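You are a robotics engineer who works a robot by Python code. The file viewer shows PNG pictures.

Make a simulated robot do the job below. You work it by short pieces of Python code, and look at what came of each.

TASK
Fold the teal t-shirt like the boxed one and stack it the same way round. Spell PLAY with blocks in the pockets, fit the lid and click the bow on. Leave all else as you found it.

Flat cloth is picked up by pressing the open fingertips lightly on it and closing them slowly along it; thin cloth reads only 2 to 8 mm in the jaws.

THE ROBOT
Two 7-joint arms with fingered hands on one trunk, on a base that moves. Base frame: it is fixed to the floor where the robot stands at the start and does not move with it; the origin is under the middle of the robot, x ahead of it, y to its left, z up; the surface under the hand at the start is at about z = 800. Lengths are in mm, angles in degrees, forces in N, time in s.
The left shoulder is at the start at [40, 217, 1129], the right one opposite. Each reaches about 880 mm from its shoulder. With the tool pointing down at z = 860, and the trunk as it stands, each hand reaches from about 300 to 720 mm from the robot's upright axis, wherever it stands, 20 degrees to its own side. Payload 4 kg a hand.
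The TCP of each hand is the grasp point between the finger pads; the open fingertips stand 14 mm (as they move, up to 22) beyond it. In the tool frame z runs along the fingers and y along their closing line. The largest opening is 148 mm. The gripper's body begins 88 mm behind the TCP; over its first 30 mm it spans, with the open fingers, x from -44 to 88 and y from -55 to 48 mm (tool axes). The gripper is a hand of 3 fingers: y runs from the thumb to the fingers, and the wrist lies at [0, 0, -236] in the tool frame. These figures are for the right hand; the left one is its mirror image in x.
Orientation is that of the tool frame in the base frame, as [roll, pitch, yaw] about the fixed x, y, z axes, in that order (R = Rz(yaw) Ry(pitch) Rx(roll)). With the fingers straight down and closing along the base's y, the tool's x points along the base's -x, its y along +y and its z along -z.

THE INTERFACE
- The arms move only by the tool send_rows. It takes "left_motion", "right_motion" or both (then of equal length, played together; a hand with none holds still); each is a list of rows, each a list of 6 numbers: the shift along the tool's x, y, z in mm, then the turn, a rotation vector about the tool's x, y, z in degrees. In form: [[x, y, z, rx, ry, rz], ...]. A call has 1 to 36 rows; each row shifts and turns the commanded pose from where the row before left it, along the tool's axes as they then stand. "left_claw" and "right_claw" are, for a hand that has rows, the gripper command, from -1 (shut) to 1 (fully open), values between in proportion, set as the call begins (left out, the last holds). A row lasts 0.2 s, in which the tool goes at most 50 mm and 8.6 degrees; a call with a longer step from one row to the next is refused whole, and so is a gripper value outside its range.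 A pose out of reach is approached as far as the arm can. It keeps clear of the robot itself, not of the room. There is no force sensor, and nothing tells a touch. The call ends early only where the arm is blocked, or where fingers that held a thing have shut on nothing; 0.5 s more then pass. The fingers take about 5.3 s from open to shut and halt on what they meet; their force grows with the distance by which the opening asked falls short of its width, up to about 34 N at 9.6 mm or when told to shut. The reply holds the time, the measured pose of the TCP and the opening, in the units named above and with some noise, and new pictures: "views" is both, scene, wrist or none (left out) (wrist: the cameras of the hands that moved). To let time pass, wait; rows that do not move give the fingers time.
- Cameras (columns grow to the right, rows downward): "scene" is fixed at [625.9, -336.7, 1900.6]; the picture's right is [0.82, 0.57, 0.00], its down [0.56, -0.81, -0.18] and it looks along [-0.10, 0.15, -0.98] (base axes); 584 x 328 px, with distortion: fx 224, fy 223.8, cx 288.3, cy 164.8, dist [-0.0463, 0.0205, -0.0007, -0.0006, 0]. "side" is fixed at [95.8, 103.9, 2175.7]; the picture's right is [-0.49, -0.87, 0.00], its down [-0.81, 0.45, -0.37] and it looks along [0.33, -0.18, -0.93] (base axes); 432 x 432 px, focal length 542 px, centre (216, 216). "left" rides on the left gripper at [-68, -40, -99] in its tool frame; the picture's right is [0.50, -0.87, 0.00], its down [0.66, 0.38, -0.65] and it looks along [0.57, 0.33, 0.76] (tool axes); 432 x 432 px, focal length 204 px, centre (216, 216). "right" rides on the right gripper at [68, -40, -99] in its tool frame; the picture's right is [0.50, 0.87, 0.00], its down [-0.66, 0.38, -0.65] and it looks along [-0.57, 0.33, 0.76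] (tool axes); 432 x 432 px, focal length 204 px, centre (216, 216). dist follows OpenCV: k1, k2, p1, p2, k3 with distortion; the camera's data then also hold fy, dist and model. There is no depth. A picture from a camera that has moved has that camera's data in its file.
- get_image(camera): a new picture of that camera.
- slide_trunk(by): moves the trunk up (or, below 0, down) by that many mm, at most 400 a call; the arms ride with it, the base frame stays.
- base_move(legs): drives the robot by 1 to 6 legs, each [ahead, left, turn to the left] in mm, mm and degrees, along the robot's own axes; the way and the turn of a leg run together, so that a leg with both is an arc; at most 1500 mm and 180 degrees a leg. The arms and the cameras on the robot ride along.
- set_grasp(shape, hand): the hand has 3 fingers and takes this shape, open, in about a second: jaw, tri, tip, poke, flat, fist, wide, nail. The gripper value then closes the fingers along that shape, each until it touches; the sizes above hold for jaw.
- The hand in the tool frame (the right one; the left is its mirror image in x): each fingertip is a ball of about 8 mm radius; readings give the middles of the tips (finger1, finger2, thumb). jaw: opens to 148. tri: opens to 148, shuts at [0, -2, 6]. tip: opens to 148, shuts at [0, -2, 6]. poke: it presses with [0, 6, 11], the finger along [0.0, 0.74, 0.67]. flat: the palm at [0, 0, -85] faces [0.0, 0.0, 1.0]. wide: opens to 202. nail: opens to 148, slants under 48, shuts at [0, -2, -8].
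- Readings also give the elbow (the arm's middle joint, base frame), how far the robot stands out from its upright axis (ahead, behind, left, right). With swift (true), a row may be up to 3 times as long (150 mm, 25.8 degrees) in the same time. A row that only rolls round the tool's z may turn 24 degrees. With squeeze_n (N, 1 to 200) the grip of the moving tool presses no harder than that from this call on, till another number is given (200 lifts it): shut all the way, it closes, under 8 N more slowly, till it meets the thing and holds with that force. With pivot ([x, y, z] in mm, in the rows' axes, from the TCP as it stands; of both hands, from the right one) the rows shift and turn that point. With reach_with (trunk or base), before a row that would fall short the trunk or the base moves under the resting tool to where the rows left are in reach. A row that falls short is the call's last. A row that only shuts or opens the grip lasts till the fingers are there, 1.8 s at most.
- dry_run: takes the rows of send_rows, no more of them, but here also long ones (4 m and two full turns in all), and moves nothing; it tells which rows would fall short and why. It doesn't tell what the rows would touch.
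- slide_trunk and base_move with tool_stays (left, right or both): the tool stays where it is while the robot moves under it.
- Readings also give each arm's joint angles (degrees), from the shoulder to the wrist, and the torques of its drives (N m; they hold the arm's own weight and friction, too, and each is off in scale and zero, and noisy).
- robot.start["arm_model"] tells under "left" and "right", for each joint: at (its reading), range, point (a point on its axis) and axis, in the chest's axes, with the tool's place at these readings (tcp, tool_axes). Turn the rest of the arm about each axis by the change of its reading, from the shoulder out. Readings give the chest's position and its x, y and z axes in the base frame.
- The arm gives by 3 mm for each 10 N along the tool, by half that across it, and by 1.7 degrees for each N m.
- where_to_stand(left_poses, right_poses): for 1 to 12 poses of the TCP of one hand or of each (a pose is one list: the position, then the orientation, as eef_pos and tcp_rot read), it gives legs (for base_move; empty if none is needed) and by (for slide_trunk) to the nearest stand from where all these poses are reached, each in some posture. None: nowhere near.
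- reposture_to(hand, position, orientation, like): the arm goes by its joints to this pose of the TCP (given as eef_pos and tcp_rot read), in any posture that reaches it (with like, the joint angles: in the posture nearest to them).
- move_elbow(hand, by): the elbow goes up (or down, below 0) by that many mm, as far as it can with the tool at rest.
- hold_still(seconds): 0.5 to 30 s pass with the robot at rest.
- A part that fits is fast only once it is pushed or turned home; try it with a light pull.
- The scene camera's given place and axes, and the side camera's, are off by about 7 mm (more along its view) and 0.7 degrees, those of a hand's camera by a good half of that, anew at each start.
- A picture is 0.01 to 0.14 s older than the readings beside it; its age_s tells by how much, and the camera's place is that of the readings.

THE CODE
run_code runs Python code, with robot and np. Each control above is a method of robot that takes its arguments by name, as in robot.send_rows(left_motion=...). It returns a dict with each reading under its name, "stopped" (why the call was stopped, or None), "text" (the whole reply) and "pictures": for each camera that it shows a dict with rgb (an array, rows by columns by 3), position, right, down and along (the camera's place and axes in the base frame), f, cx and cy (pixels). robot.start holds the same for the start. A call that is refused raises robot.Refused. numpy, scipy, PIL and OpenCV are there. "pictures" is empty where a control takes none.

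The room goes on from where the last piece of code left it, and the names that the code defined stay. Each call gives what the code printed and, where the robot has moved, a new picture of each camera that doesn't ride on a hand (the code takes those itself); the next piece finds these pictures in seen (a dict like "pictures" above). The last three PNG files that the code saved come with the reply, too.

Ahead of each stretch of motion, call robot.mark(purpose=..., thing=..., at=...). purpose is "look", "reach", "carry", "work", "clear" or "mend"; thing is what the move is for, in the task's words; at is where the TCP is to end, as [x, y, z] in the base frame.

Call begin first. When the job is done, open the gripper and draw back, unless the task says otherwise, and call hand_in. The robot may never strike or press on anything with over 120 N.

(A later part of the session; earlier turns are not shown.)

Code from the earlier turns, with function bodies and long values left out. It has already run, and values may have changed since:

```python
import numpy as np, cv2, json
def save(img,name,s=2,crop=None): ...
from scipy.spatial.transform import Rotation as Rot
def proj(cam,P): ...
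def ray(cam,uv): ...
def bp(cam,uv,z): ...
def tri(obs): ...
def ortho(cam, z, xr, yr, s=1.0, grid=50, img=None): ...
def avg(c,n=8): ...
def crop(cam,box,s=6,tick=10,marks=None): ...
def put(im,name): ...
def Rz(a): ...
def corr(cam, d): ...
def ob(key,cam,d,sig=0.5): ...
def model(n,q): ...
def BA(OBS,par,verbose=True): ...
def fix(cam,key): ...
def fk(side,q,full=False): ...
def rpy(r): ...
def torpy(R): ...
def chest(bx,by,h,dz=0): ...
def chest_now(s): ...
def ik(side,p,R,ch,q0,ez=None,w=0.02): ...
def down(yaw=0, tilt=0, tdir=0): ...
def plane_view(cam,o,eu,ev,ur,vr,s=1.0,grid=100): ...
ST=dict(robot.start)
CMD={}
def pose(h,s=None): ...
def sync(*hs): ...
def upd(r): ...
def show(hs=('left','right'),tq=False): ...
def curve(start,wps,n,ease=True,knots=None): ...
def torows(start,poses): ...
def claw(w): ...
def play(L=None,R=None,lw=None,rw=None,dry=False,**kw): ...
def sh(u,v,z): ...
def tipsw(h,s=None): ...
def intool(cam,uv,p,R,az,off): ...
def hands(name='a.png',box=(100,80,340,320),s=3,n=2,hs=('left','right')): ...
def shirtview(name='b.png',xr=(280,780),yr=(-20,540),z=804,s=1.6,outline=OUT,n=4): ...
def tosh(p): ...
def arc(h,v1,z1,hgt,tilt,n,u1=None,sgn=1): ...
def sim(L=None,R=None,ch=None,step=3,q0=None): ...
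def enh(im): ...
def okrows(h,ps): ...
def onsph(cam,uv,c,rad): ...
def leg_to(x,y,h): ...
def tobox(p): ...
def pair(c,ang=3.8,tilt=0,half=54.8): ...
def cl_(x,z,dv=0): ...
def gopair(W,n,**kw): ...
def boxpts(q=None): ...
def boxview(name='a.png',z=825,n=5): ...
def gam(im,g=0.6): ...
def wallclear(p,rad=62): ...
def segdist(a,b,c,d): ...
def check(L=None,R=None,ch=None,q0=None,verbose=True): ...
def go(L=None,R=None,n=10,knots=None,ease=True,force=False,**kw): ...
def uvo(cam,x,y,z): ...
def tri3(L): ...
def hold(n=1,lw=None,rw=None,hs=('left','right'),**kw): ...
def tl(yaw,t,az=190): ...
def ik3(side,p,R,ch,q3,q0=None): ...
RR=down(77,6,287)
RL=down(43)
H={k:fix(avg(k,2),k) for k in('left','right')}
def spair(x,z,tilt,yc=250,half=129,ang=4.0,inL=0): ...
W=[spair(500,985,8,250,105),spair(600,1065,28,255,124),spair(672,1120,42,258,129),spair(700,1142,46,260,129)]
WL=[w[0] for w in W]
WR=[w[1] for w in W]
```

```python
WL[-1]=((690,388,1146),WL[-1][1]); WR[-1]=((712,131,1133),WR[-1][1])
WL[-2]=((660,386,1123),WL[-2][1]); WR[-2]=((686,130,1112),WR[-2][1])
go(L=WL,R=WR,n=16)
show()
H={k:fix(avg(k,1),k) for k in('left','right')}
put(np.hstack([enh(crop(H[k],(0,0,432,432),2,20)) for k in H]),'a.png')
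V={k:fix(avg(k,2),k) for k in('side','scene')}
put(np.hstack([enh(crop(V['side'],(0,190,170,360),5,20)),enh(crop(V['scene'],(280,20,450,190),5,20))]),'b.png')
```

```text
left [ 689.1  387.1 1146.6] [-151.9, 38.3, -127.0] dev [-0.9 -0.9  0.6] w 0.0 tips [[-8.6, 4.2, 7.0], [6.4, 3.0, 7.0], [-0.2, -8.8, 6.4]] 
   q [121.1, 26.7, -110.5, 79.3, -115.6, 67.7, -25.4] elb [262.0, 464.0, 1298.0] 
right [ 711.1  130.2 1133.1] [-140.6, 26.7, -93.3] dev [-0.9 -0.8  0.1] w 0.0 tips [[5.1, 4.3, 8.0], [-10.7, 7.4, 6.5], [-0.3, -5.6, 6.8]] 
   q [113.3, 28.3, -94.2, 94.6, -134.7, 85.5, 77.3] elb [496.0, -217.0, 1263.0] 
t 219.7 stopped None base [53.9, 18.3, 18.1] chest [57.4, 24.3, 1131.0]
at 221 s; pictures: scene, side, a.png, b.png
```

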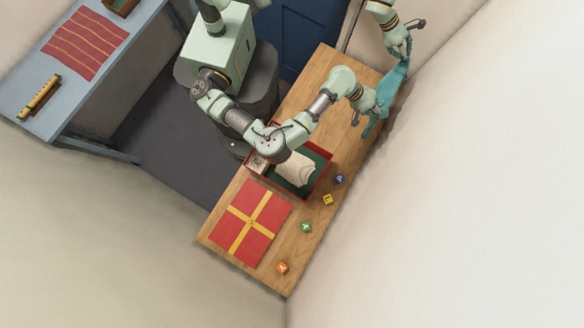

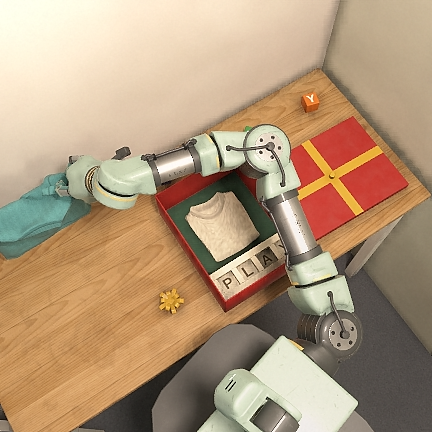

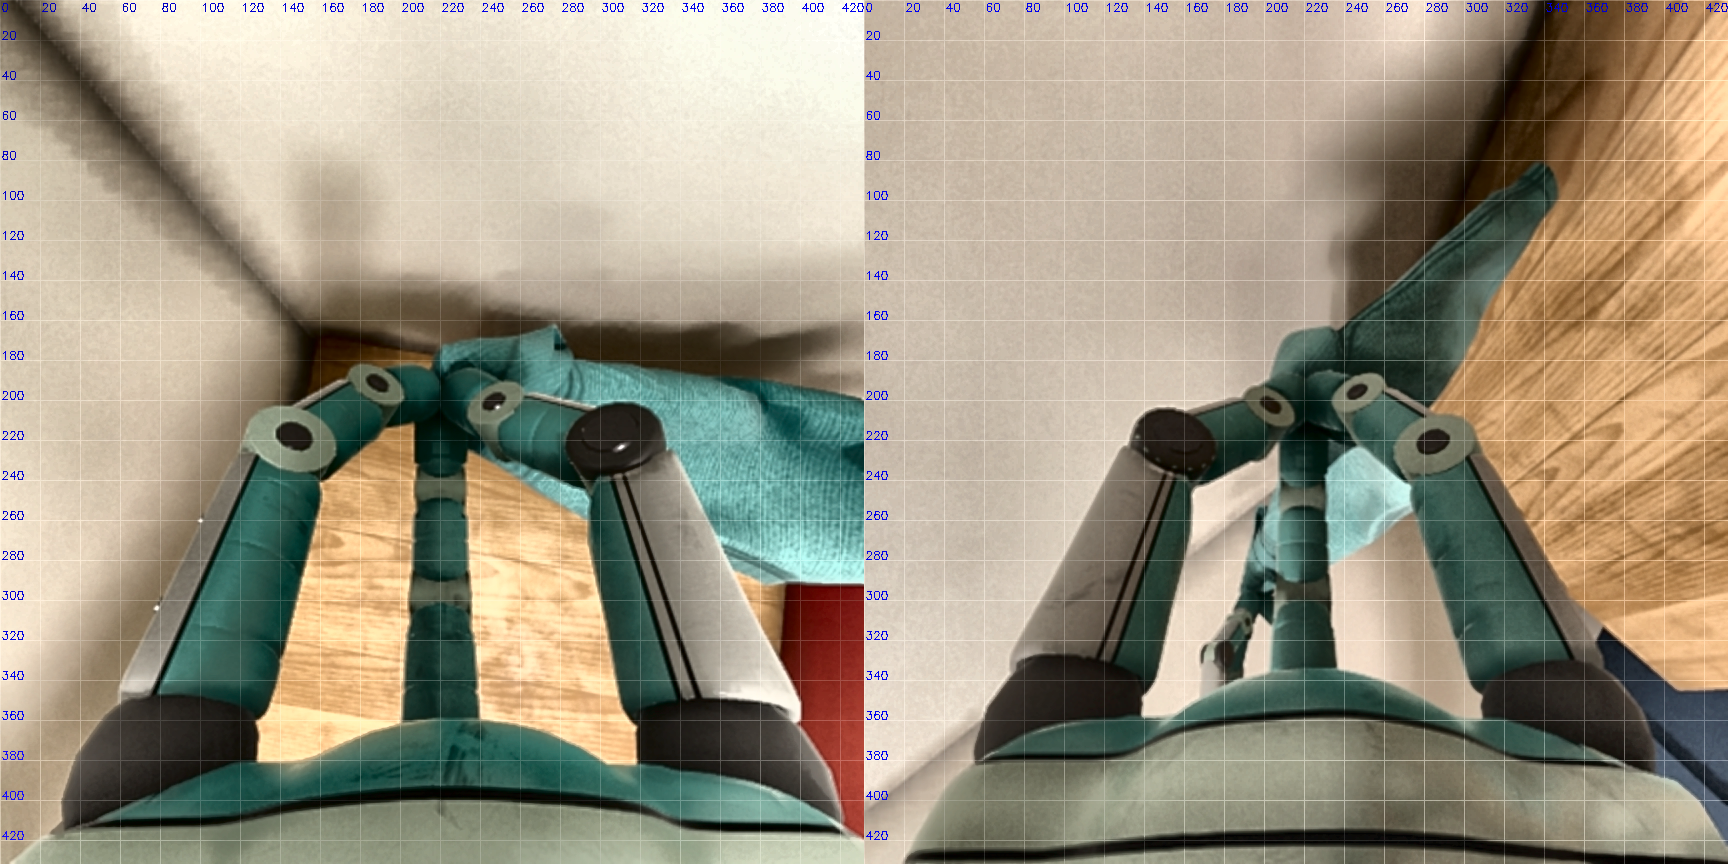

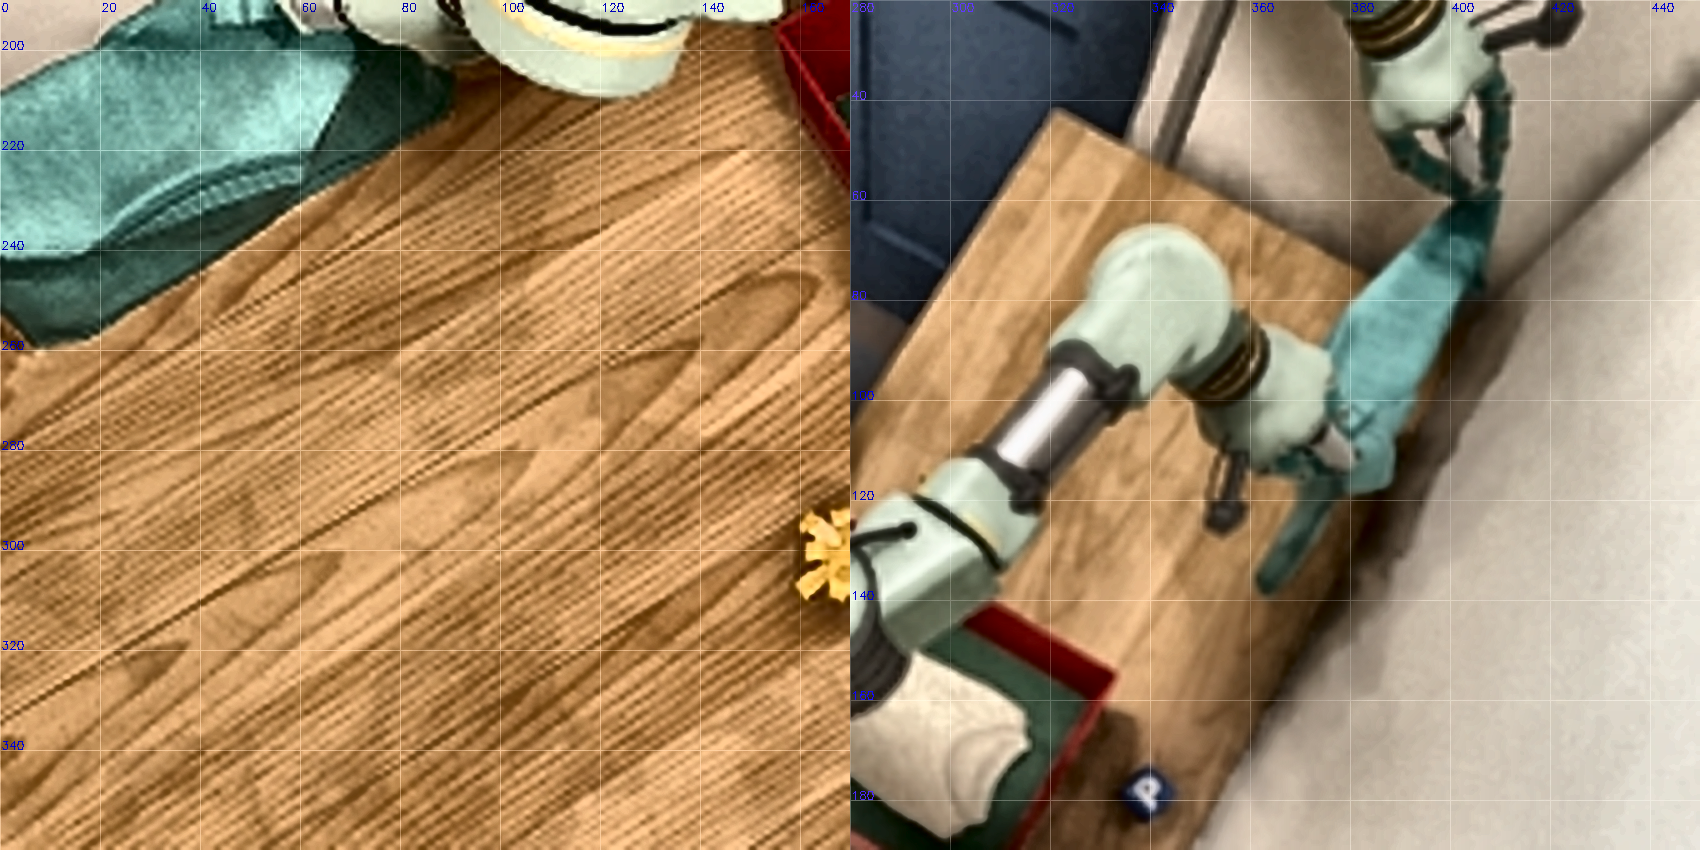

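```python
V={k:fix(avg(k,5),k) for k in('side','scene')}
H={k:fix(avg(k,3),k) for k in('left','right')}
print('R hem corner',tri([(V['side'],(90,208)),(V['scene'],(363,138)),(H['right'],(340,84))]))
for z in (830,850): print([np.round(bp(V['side'],uv,z)).tolist() for uv in [(90,208),(60,231),(20,257),(7,259),(0,252)]])
print('neck R',[np.round(bp(V['side'],(61,226),z)).tolist() for z in (1080,1100,1120)])
put(enh(crop(V['side'],(0,160,120,280),8,10)),'a.png')
put(enh(crop(H['left'],(200,130,432,320),4,20)),'b.png')
# blocks are unobstructed now: keep these pictures
Vblk=V
```

```text
R hem corner (array([752.29554989, 129.3889134 , 876.81193901]), [1.6, 2.7, 1.1])
[[774.0, 129.0, 830.0], [753.0, 226.0, 830.0], [737.0, 346.0, 830.0], [749.0, 377.0, 830.0], [776.0, 386.0, 830.0]]
[[764.0, 129.0, 850.0], [743.0, 224.0, 850.0], [728.0, 342.0, 850.0], [739.0, 373.0, 850.0], [766.0, 382.0, 850.0]]
neck R [[641.0, 197.0, 1080.0], [631.0, 195.0, 1100.0], [621.0, 193.0, 1120.0]]
at 221 s; pictures: a.png, b.png
```

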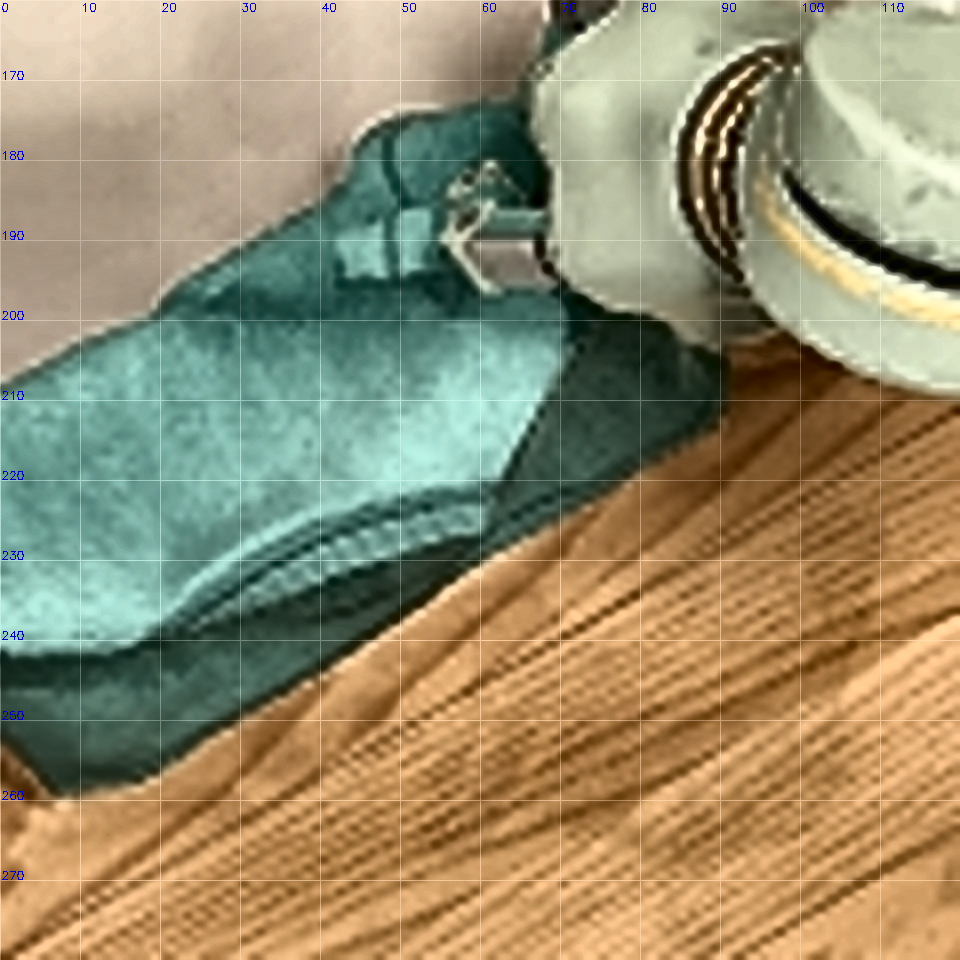

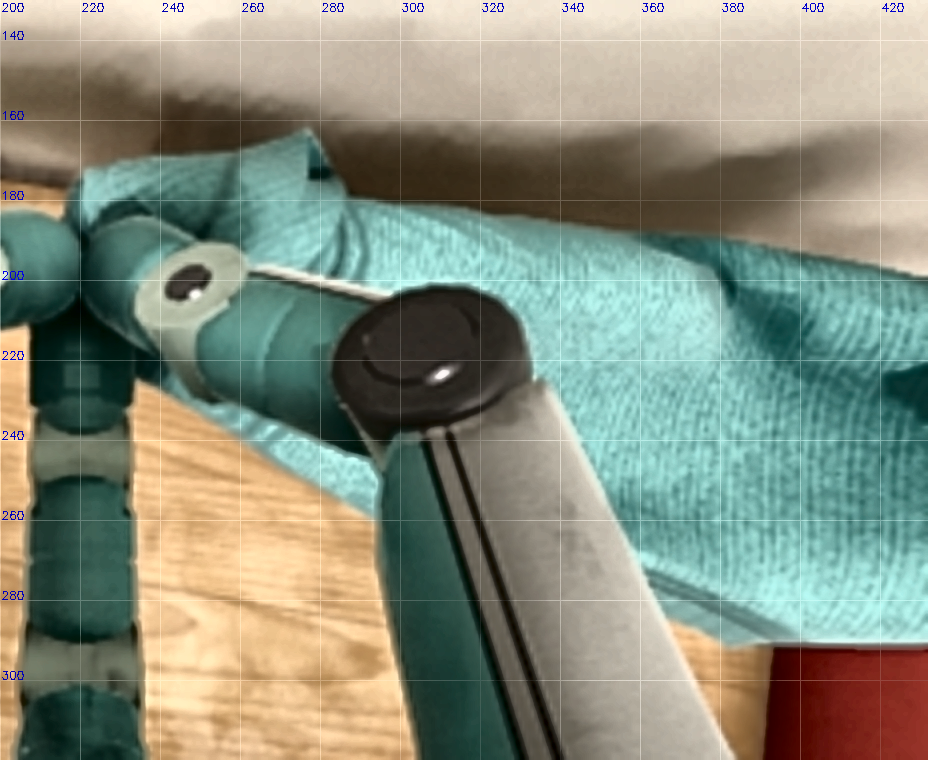

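```python
def sp2(x,z,tilt,yc,inL=0,dz=0,ang=7.5,half=129.5):
    c=np.array([x,yc,z],float); n=Rz(ang)@[0,1,0]
    Rl=Rot.from_rotvec(np.radians(inL)*np.array([np.sin(np.radians(75)),np.cos(np.radians(75)),0])).as_matrix()@down(43,tilt,192)
    return (c+half*n+[0,0,dz/2],Rl),(c-half*n-[0,0,dz/2],down(77,tilt,205))
def gosp(W,n,**kw): return go(L=[w[0] for w in W],R=[w[1] for w in W],n=n,**kw)
W=[sp2(655,1075,38,258,0,13,5),sp2(600,1028,28,256,2,12,5.5),sp2(520,960,14,252,7,10,6.5),sp2(460,900,4,249,13,6,7.5)]
print(W[-1][0][1][:,2],down(43,15,285)[:,2])
robot.mark(purpose='mend',thing='teal t-shirt',at=W[-1][1][0].tolist())
gosp(W,16)
show()
H={k:fix(avg(k,1),k) for k in('left','right')}
put(np.hstack([enh(crop(H[k],(0,0,432,432),2,20)) for k in H]),'a.png')
V=shirtview('b.png',xr=(320,760),yr=(60,440),z=810,s=2.4,outline=None,n=3)
```

```text
[ 0.01012812  0.2313503  -0.97281779] [-0.0669873   0.25       -0.96592583]
left [441.8 377.3 902.7] [170.6, 9.4, -138.0] dev [-1.3 -0.1 -0.3] w 0.0 tips [[-8.6, 4.2, 7.0], [6.4, 3.0, 7.0], [-0.2, -8.8, 6.4]] 
   q [115.8, 32.0, -126.3, 111.3, -110.6, 86.7, -18.0] elb [254.0, 497.0, 1256.0] 
right [477.1 120.8 896.7] [-176.6, 2.7, -103.0] dev [ 0.2  0.2 -0.3] w 0.0 tips [[5.1, 4.3, 8.0], [-10.7, 7.4, 6.5], [-0.3, -5.6, 6.8]] 
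   q [97.1, 20.4, -98.3, 113.0, -120.7, 98.0, 93.5] elb [521.0, -159.0, 1171.0] 
t 225.6 stopped None base [53.9, 18.3, 18.1] chest [56.9, 24.7, 1130.7]
at 230 s; pictures: scene, side, a.png, b.png
```

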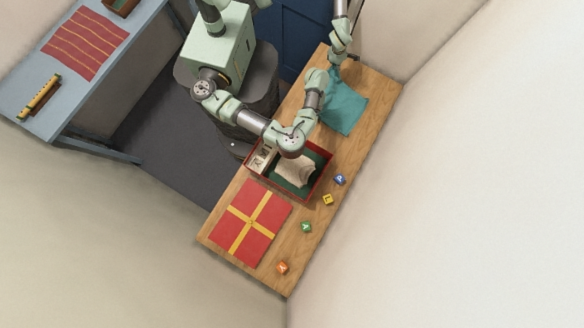

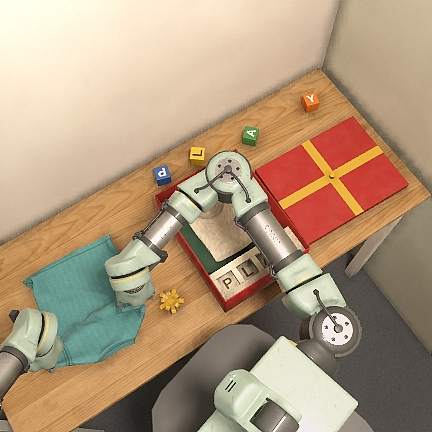

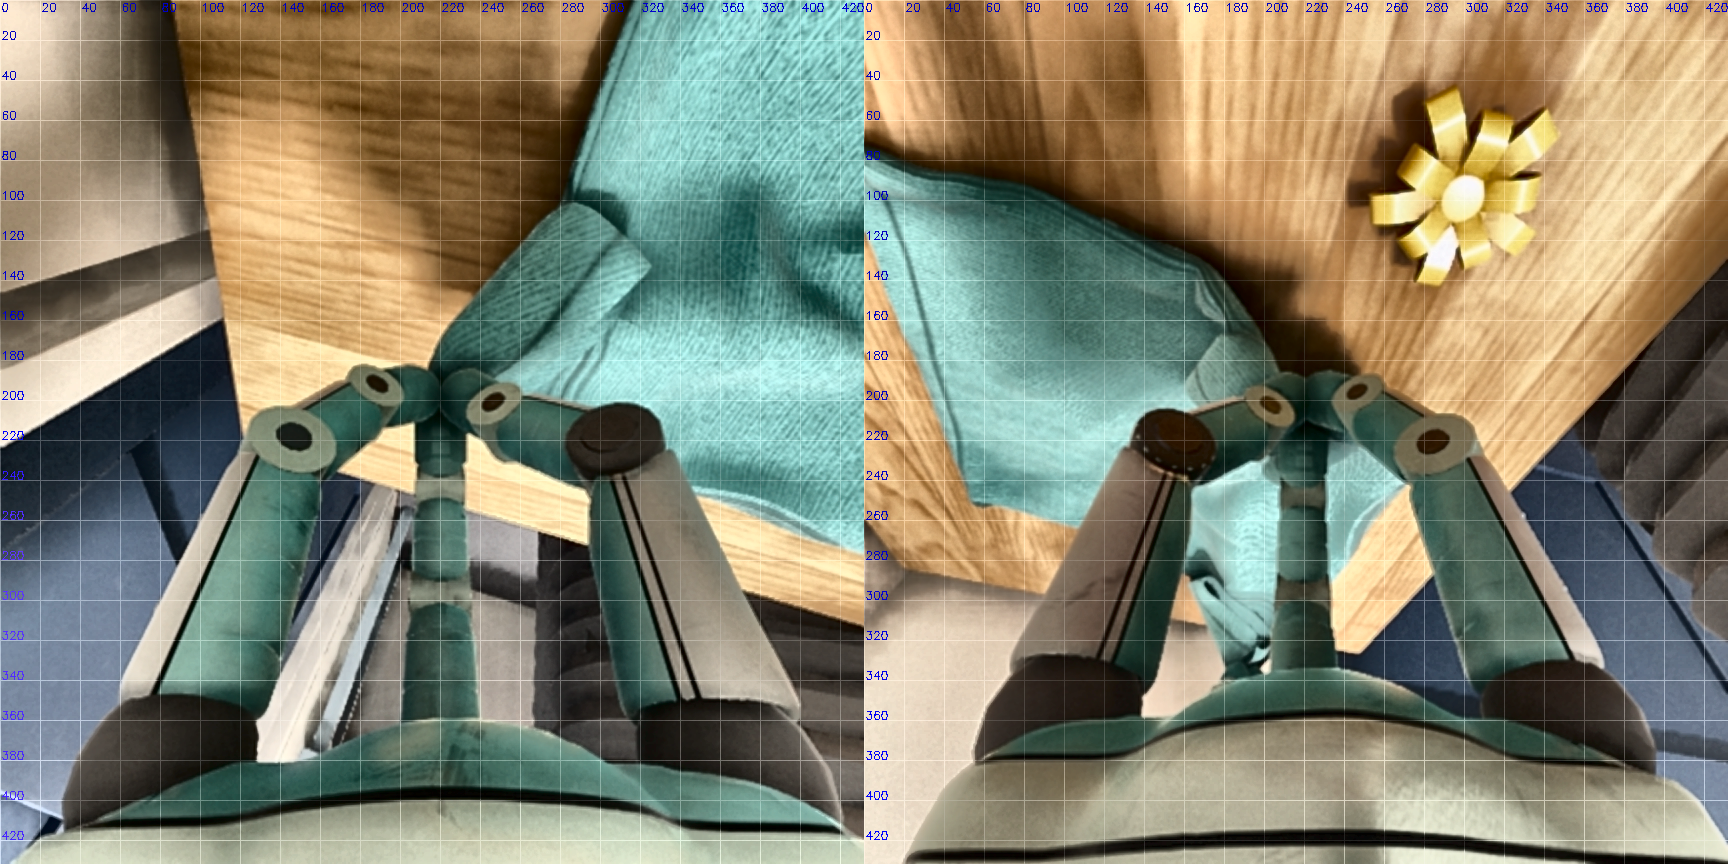

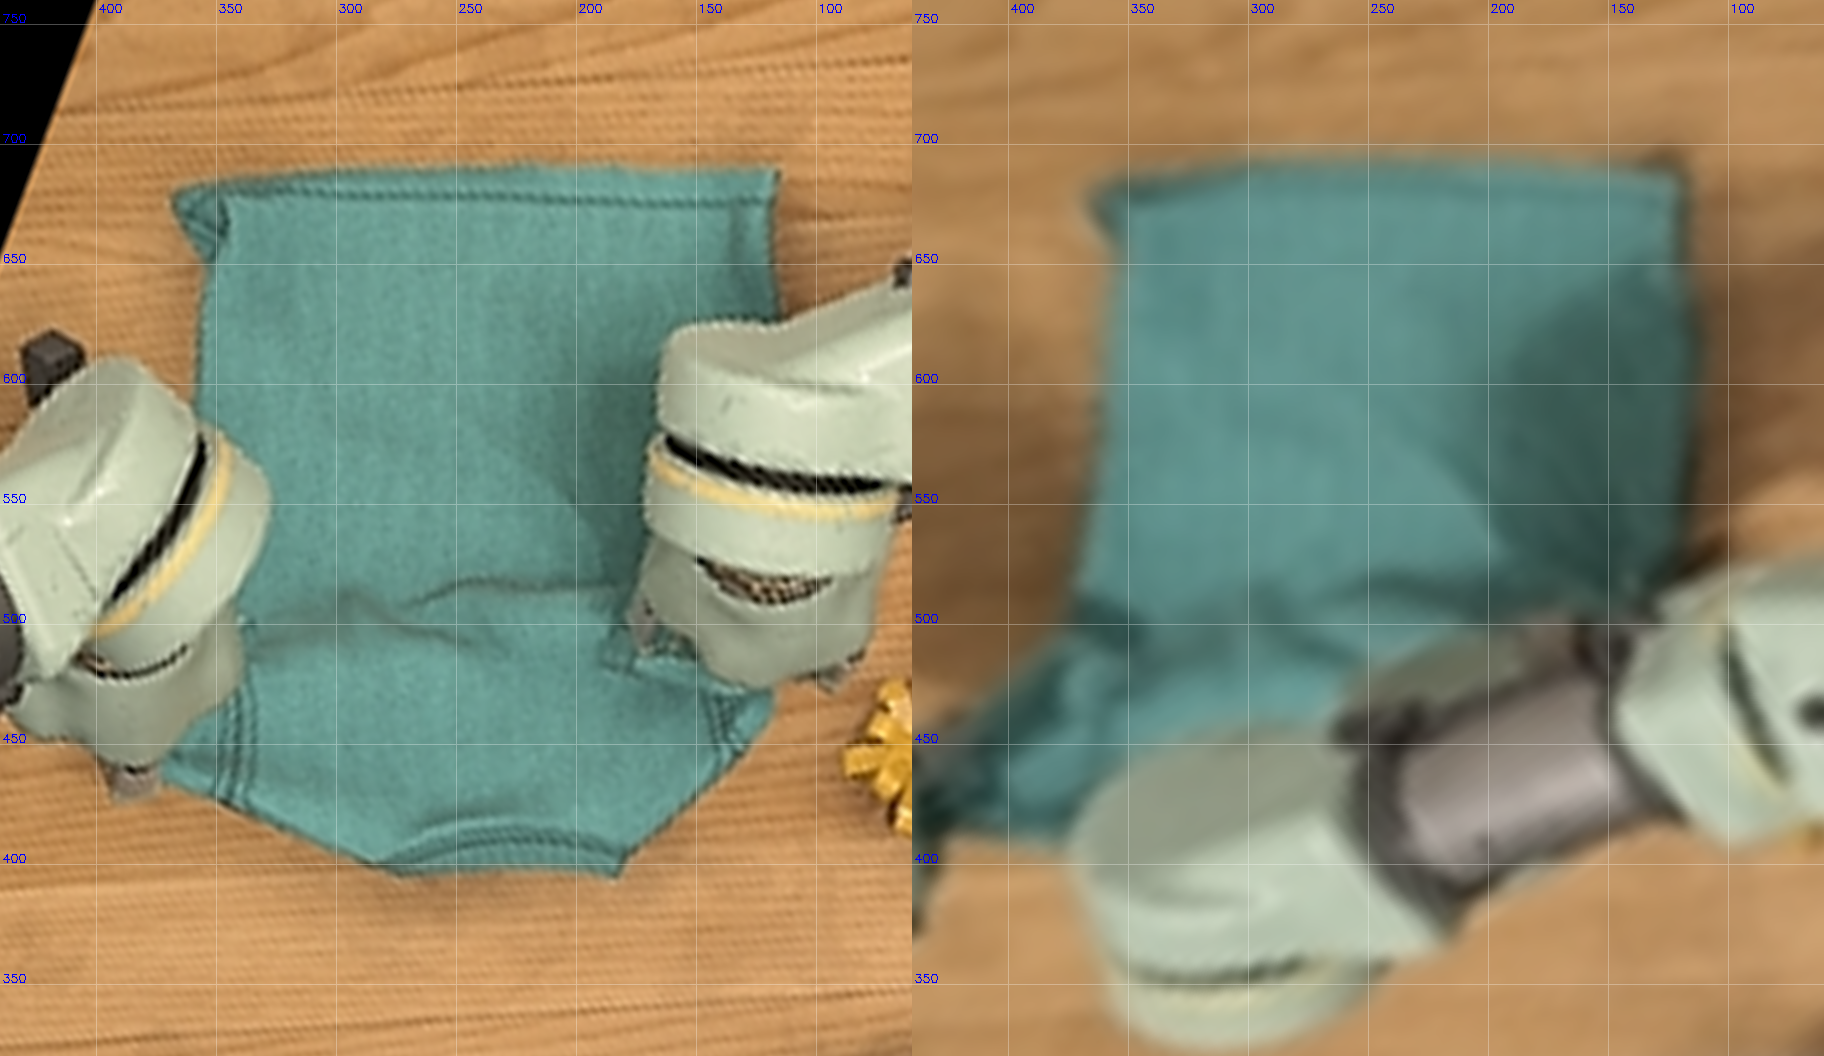

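```python
H={k:fix(avg(k,3),k) for k in('left','right')}
S=V['side']
PL=np.array([bp(S,uvo(S,394,273,810),z) for z in (805,820,840,860,880)]); PR=np.array([bp(S,uvo(S,394,184,810),z) for z in (805,820,840,860,880)])
put(np.hstack([enh(crop(H['left'],(292,190,432,320),6,10,marks=np.vstack([PL,PR]))),enh(crop(H['right'],(190,200,330,330),6,10,marks=np.vstack([PL,PR])))]),'a.png')
print(np.round(proj(H['left'],PL)),np.round(proj(H['right'],PR)),np.round(proj(H['right'],PL)))
```

```text
[[317. 222.]
 [319. 234.]
 [322. 251.]
 [326. 270.]
 [330. 291.]] [[270. 218.]
 [275. 227.]
 [281. 240.]
 [289. 255.]
 [297. 272.]] [[243. 259.]
 [246. 267.]
 [250. 279.]
 [254. 292.]
 [260. 308.]]
at 230 s; pictures: a.png
```

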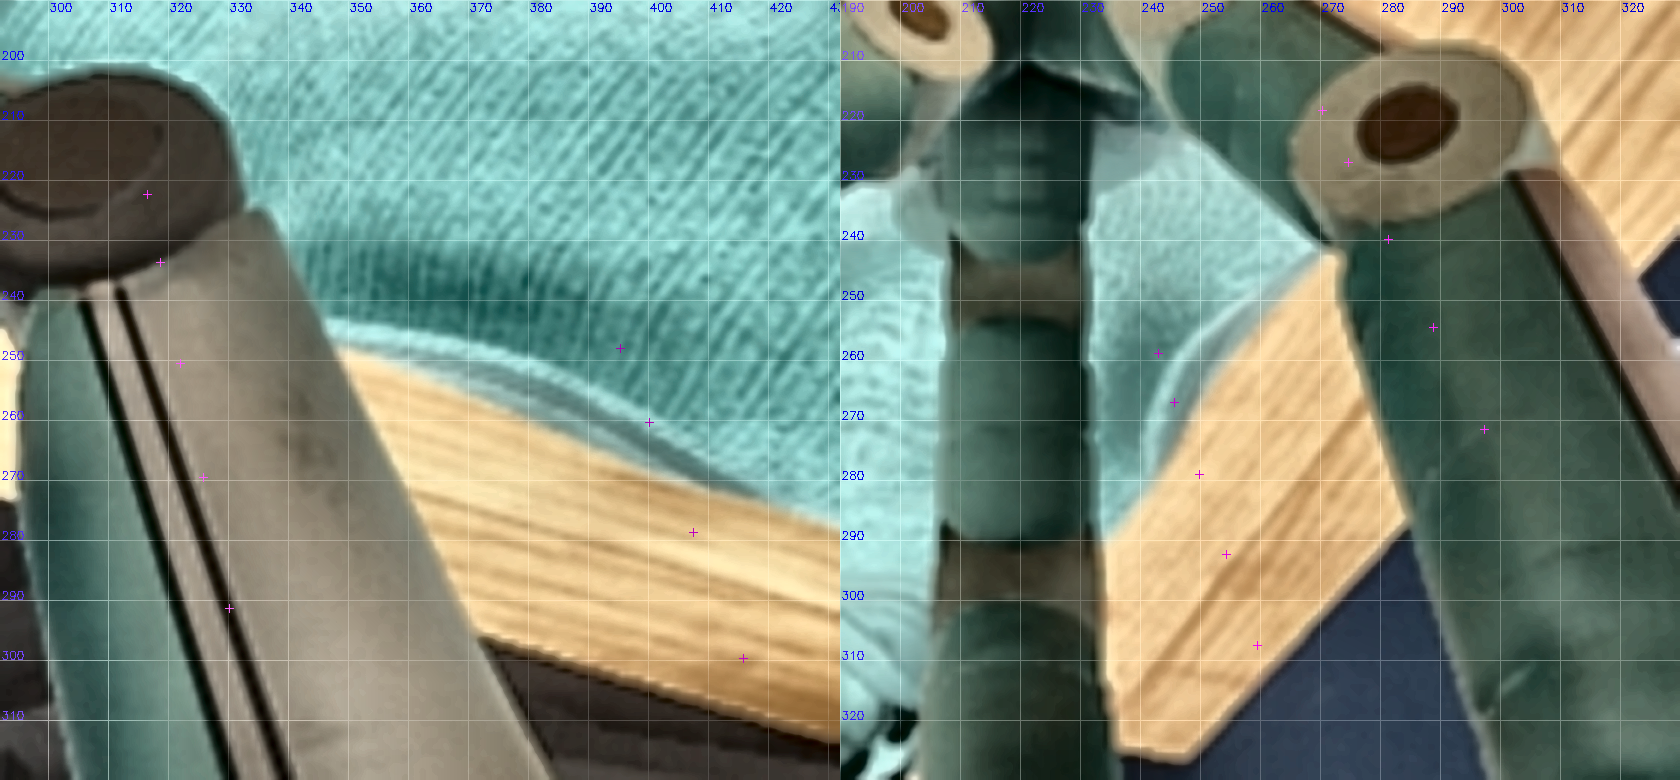

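```python
W=[sp2(461,876,2,249,14,3,7),sp2(474,850,0,249,15,0,7),sp2(476,832,0,248,15,0,7)]
robot.mark(purpose='mend',thing='teal t-shirt',at=W[-1][1][0].tolist())
gosp(W,7)
V=shirtview('a.png',xr=(320,560),yr=(60,440),z=805,s=2.4,outline=None,n=1)
show()
```

```text
left [460.2 376.1 831.7] [166.8, 7.2, -138.0] dev [-0.  -0.4 -0.3] w 0.0 tips [[-8.6, 4.2, 7.0], [6.4, 3.0, 7.0], [-0.2, -8.8, 6.4]] 
   q [106.1, 26.4, -128.2, 101.7, -112.0, 84.3, -18.6] elb [294.0, 476.0, 1207.0] 
right [491.9 118.9 832. ] [-180.0, 0.4, -103.1] dev [ 0.1 -0.6  0. ] w 0.0 tips [[5.1, 4.3, 8.0], [-10.7, 7.4, 6.5], [-0.3, -5.6, 6.8]] 
   q [90.1, 20.1, -101.6, 105.8, -121.7, 93.8, 88.9] elb [523.0, -156.0, 1126.0] 
t 231.4 stopped None base [53.9, 18.3, 18.1] chest [57.2, 24.6, 1130.7]
at 232 s; pictures: scene, side, a.png
```

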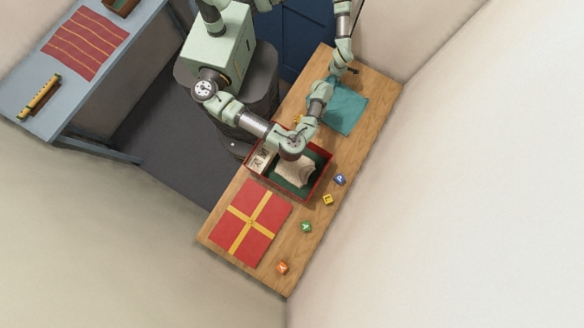

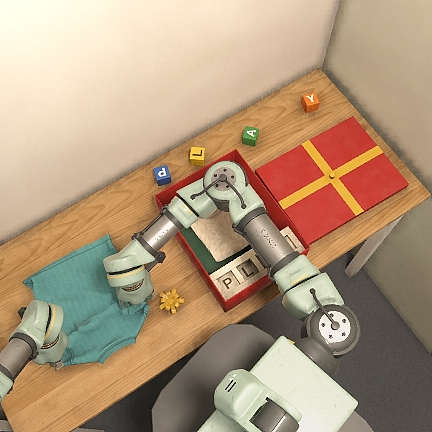

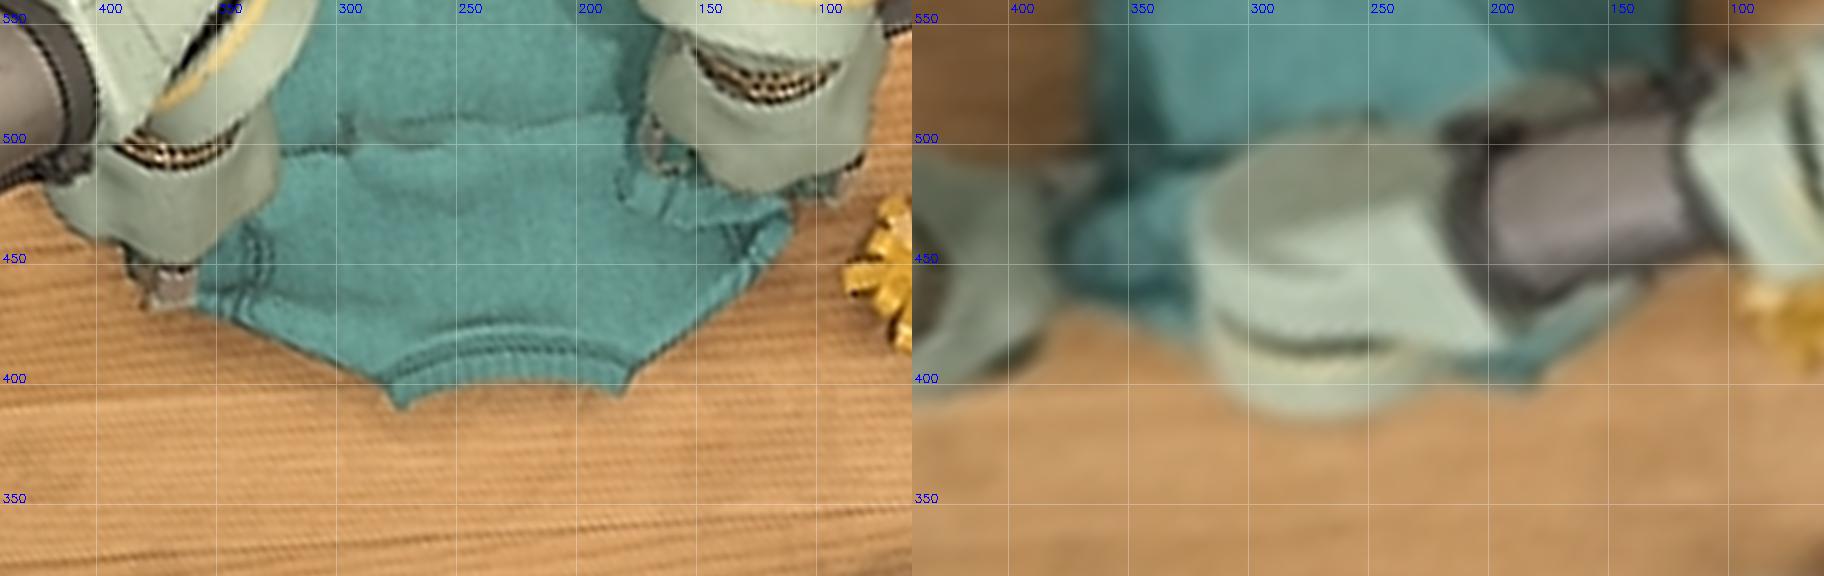

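```python
W=[sp2(455,824,0,248,16,0,6.5),sp2(412,824,0,248,20,0,5.5)]
robot.mark(purpose='mend',thing='teal t-shirt',at=W[-1][1][0].tolist())
gosp(W,7)
V=shirtview('a.png',xr=(290,730),yr=(60,440),z=805,s=2.4,outline=None,n=3)
show()
```

```text
left [399.4 376.3 823.9] [162.3, 9.5, -138.5] dev [-0.2 -0.6 -0.1] w 0.0 tips [[-8.6, 4.2, 7.0], [6.4, 3.0, 7.0], [-0.2, -8.8, 6.4]] 
   q [106.0, 28.5, -129.8, 114.7, -120.6, 89.3, -8.0] elb [285.0, 487.0, 1206.0] 
right [424.6 118.9 823.8] [-179.9, 0.4, -103.1] dev [ 0.2 -0.2 -0.2] w 0.0 tips [[5.1, 4.3, 8.0], [-10.7, 7.4, 6.5], [-0.3, -5.6, 6.8]] 
   q [87.9, 17.5, -101.5, 116.7, -126.9, 95.7, 102.2] elb [521.0, -140.0, 1114.0] 
t 233.6 stopped None base [53.9, 18.3, 18.1] chest [56.7, 24.5, 1132.0]
at 234 s; pictures: scene, side, a.png
```

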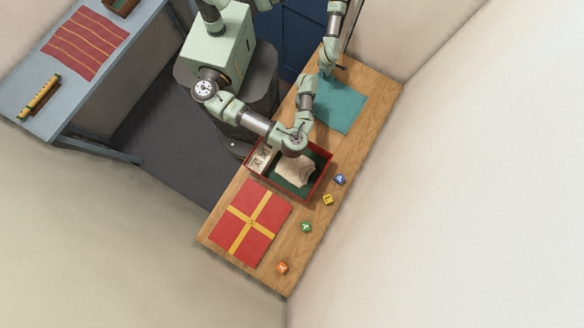

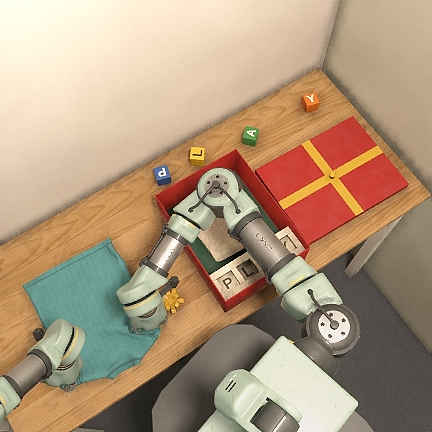

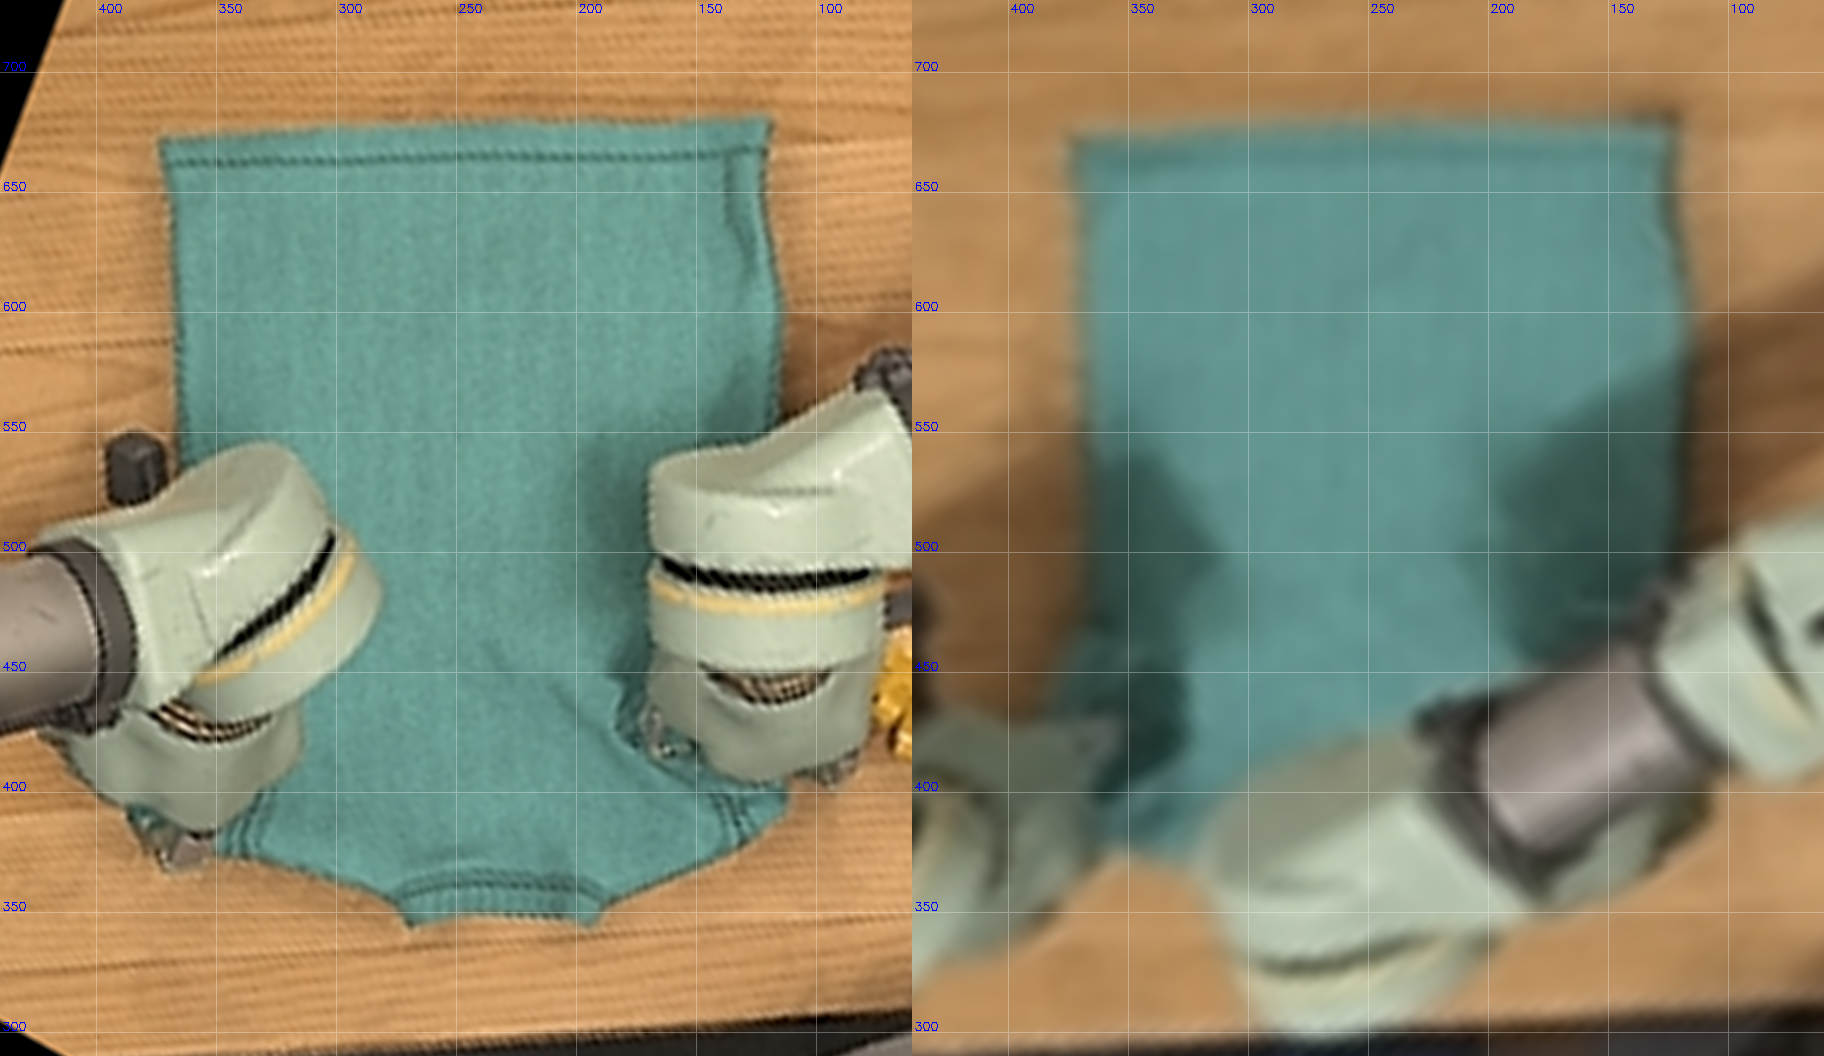

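```python
KL=[((399,376,824),CMD['left'][1]),((403,305,882),down(43)),((405,249,829),down(43)),((420,118,816),down(77)),((418,210,829),down(77)),((368,295,816),down(0)),((560,300,816),down(0))]
KR=[((600,140,900),down(77)),((652,371,816),down(0)),((656,275,826),down(0)),((660,122,816),down(60)),((656,215,826),down(60)),((372,172,816),down(90)),((565,178,816),down(90))]
for B_ in [(70,70,35,3),(70,95,30,3),(70,120,25,3),(65,75,40,3)]:
    ch=chest(*B_); print('BASE',B_)
    for p,R in KL:
        q,e,pts=ik3('left',p,R,ch,-124); print('  L',p,np.round(q).astype(int).tolist(),'e%.1f'%e,np.round(pts[3]).astype(int).tolist(),'wall %.0f'%min(wallclear(pts[3]),wallclear(pts[5],50)))
    for p,R in KR:
        q,e,pts=ik3('right',p,R,ch,-98); print('  R',p,np.round(q).astype(int).tolist(),'e%.1f'%e,np.round(pts[3]).astype(int).tolist())
print({k:ST[k] for k in ST if 'stands' in k or 'out' in k or 'ahead' in k}); print(ST.keys())
```

```text
BASE (70, 70, 35, 3)
  L (399, 376, 824) [103, 4, -124, 103, -115, 89, -12] e0.0 [273, 478, 1200] wall 41
  L (403, 305, 882) [115, 6, -124, 109, -90, 64, -9] e0.0 [247, 478, 1272] wall 62
  L (405, 249, 829) [108, -2, -124, 108, -97, 61, 3] e0.0 [288, 441, 1230] wall 52
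  L (420, 118, 816) [110, -23, -123, 97, -87, 57, 45] e0.0 [329, 314, 1229] wall 152
  L (418, 210, 829) [109, -9, -124, 104, -92, 59, 38] e0.0 [305, 401, 1235] wall 76
  L (368, 295, 816) [105, 8, -124, 116, -107, 65, -39] e0.0 [256, 496, 1210] wall 44
  L (560, 300, 816) [97, -11, -124, 60, -85, 76, -83] e0.0 [322, 396, 1161] wall 74
  R (600, 140, 900) [96, 48, -98, 107, -119, 103, 75] e0.0 [588, -138, 1156]
  R (652, 371, 816) [85, 5, -98, 38, -116, 97, 129] e0.0 [525, 126, 1095]
  R (656, 275, 826) [87, 25, -98, 70, -119, 96, 141] e0.0 [580, 10, 1109]
  R (660, 122, 816) [85, 49, -98, 94, -122, 94, 83] e0.0 [588, -142, 1107]
  R (656, 215, 826) [87, 35, -98, 82, -120, 96, 84] e0.0 [591, -52, 1111]
  R (372, 172, 816) [80, 28, -98, 137, -139, 106, 111] e0.0 [581, -12, 1071]
  R (565, 178, 816) [85, 41, -98, 107, -126, 96, 73] e0.0 [592, -95, 1102]
BASE (70, 95, 30, 3)
  L (399, 376, 824) [103, 6, -124, 108, -115, 90, -6] e0.0 [300, 496, 1201] wall 9
  L (403, 305, 882) [115, 8, -124, 114, -92, 63, -1] e0.0 [273, 496, 1274] wall 34
  L (405, 249, 829) [108, -1, -124, 112, -99, 61, 10] e0.0 [315, 454, 1231] wall 25
  L (420, 118, 816) [111, -23, -124, 99, -86, 55, 50] e0.0 [348, 318, 1233] wall 145
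  L (418, 210, 829) [109, -8, -124, 107, -94, 59, 45] e0.0 [330, 412, 1236] wall 56
  L (368, 295, 816) [105, 9, -124, 120, -110, 65, -31] e0.0 [288, 511, 1209] wall 16
  L (560, 300, 816) [99, -7, -124, 68, -87, 73, -75] e0.0 [340, 424, 1170] wall 42
  R (600, 140, 900) [96, 45, -98, 106, -119, 103, 71] e0.0 [572, -137, 1157]
  R (652, 371, 816) [84, 1, -98, 37, -116, 97, 127] e0.0 [516, 131, 1094]
  R (656, 275, 826) [87, 21, -98, 69, -119, 96, 139] e0.0 [568, 14, 1108]
  R (660, 122, 816) [85, 45, -98, 92, -122, 94, 79] e0.0 [572, -138, 1107]
  R (656, 215, 826) [87, 31, -98, 80, -120, 96, 81] e0.0 [578, -49, 1110]
  R (372, 172, 816) [80, 27, -98, 137, -139, 107, 107] e0.0 [570, -24, 1069]
  R (565, 178, 816) [85, 38, -98, 106, -126, 96, 70] e0.0 [577, -97, 1102]
BASE (70, 120, 25, 3)
  L (399, 376, 824) [103, 8, -124, 112, -115, 90, 1] e0.0 [328, 511, 1201] wall -22
  L (403, 305, 882) [116, 10, -124, 118, -95, 63, 7] e0.0 [301, 511, 1276] wall 4
  L (405, 249, 829) [108, 1, -124, 115, -101, 61, 18] e0.0 [342, 464, 1232] wall 3
  L (420, 118, 816) [110, -22, -124, 100, -87, 55, 56] e0.0 [367, 324, 1233] wall 139
  L (418, 210, 829) [109, -6, -124, 109, -96, 59, 52] e0.0 [355, 420, 1237] wall 43
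  L (368, 295, 816) [105, 10, -124, 124, -113, 66, -22] e0.0 [320, 521, 1208] wall -17
  L (560, 300, 816) [100, -3, -124, 74, -88, 72, -67] e0.0 [360, 449, 1178] wall 15
  R (600, 140, 900) [96, 42, -98, 104, -119, 102, 68] e0.0 [555, -135, 1158]
  R (652, 371, 816) [84, -3, -98, 36, -116, 97, 125] e0.0 [505, 137, 1093]
  R (656, 275, 826) [86, 17, -98, 67, -119, 96, 136] e0.0 [555, 19, 1107]
  R (660, 122, 816) [85, 41, -98, 89, -122, 95, 75] e0.0 [556, -131, 1106]
  R (656, 215, 826) [87, 27, -98, 79, -120, 96, 77] e0.0 [563, -44, 1110]
  R (372, 172, 816) [79, 26, -98, 138, -140, 107, 103] e0.0 [558, -36, 1067]
  R (565, 178, 816) [85, 36, -98, 105, -126, 97, 66] e0.0 [561, -97, 1101]
BASE (65, 75, 40, 3)
  L (399, 376, 824) [103, -3, -124, 98, -112, 87, -16] e0.0 [258, 464, 1202] wall 62
  L (403, 305, 882) [115, -1, -124, 104, -85, 62, -14] e0.0 [232, 461, 1275] wall 78
  L (405, 249, 829) [109, -9, -124, 103, -92, 60, -3] e0.0 [270, 427, 1232] wall 74
  L (420, 118, 816) [99, -23, -113, 92, -102, 74, 38] e0.5 [312, 346, 1173] wall 125
  L (418, 210, 829) [110, -15, -124, 98, -87, 59, 32] e0.0 [286, 388, 1236] wall 96
  L (368, 295, 816) [106, 1, -124, 111, -102, 63, -43] e0.0 [241, 483, 1215] wall 57
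  L (560, 300, 816) [95, -19, -124, 50, -84, 80, -91] e0.0 [307, 372, 1146] wall 101
  R (600, 140, 900) [96, 56, -98, 111, -120, 104, 75] e0.0 [593, -139, 1153]
  R (652, 371, 816) [85, 15, -98, 50, -117, 96, 136] e0.0 [553, 114, 1099]
  R (656, 275, 826) [87, 33, -98, 76, -119, 96, 144] e0.0 [593, 7, 1111]
  R (660, 122, 816) [85, 57, -98, 98, -122, 94, 84] e0.0 [592, -143, 1109]
  R (656, 215, 826) [87, 43, -98, 87, -121, 95, 86] e0.0 [600, -54, 1112]
  R (372, 172, 816) [79, 34, -98, 141, -140, 107, 114] e0.0 [590, -2, 1070]
  R (565, 178, 816) [84, 49, -98, 112, -127, 96, 74] e0.0 [599, -94, 1104]
{'stands out': [540.0, 280.0, 450.0, 360.0], "left joints allow a turn about the tool's z of": [170.0, -210.0], "right joints allow a turn about the tool's z of": [100.0, -290.0]}
dict_keys(['stopped', 'text', 't', 'left_eef_pos', 'left_tcp_rot', 'left_grip_width', 'left_shape', 'left_fingertips', 'left_joint angles', 'left_joint torques', 'left_elbow', 'right_eef_pos', 'right_tcp_rot', 'right_grip_width', 'right_shape', 'right_fingertips', 'right_joint angles', 'right_joint torques', 'right_elbow', 'trunk travel left (down, up)', 'robot x, y, heading', 'stands out', 'chest position', 'chest axes', 'pictures', 'arm_model', "left joints allow a turn about the tool's z of", "right joints allow a turn about the tool's z of"])
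at 234 s; pictures: none, as the robot has not moved
```

```python
robot.mark(purpose='clear',thing='teal t-shirt right shoulder',at=[600,150,880])
hold(2,rw=24,hs=('right',))
go(R=[((427,119,856),RR),((500,128,882),down(85)),((610,150,885),down(100))],n=7)
robot.mark(purpose='reach',thing='teal t-shirt left hem corner',at=[560,350,885])
lg=leg_to(63,70,35); print(lg)
r=upd(robot.base_move(legs=[lg],tool_stays='left')); print(r['text'][:300])
keep=CMD['left']; sync(); print(keep[0],CMD['left'][0])
show()
V=shirtview('a.png',xr=(290,730),yr=(60,440),z=805,s=2.4,outline=None,n=3)
```

```text
[31.362719518426672, 42.3337486041884, 16.9]
t: 240.6
left_eef_pos: [397.6, 376.6, 823.5]
left_tcp_rot: [162.1, 9.2, -137.8]
left_grip_width: 0.0
left_shape: jaw
left_fingertips: [[-8.6, 4.2, 7.0], [6.4, 3.0, 7.0], [-0.2, -8.8, 6.4]]
left_joint angles: [102.3, 3.9, -122.2, 102.5, -116.4, 91.5, -13.0]
left_joint torques: [16.02, -0.47, 3.46, -1
[399.58797505 376.90380769 824.        ] [397.6 376.6 823.5]
left [397.6 376.6 823.5] [162.1, 9.2, -137.8] dev [0. 0. 0.] w 0.0 tips [[-8.6, 4.2, 7.0], [6.4, 3.0, 7.0], [-0.2, -8.8, 6.4]] 
   q [102.3, 3.9, -122.2, 102.5, -116.4, 91.5, -13.0] elb [265.0, 480.0, 1195.0] 
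right [557.3 359.2 885.9] [-179.9, 0.3, -63.0] dev [0. 0. 0.] w 23.8 tips [[17.5, 10.2, 5.7], [-16.8, 10.3, 6.4], [-0.2, -19.9, 6.1]] 
   q [96.8, 13.5, -103.9, 74.8, -109.2, 95.3, 39.0] elb [546.0, 79.0, 1169.0] 
t 240.6 stopped None base [60.4, 74.3, 34.9] chest [66.1, 75.8, 1132.0]
at 241 s; pictures: scene, side, a.png
```

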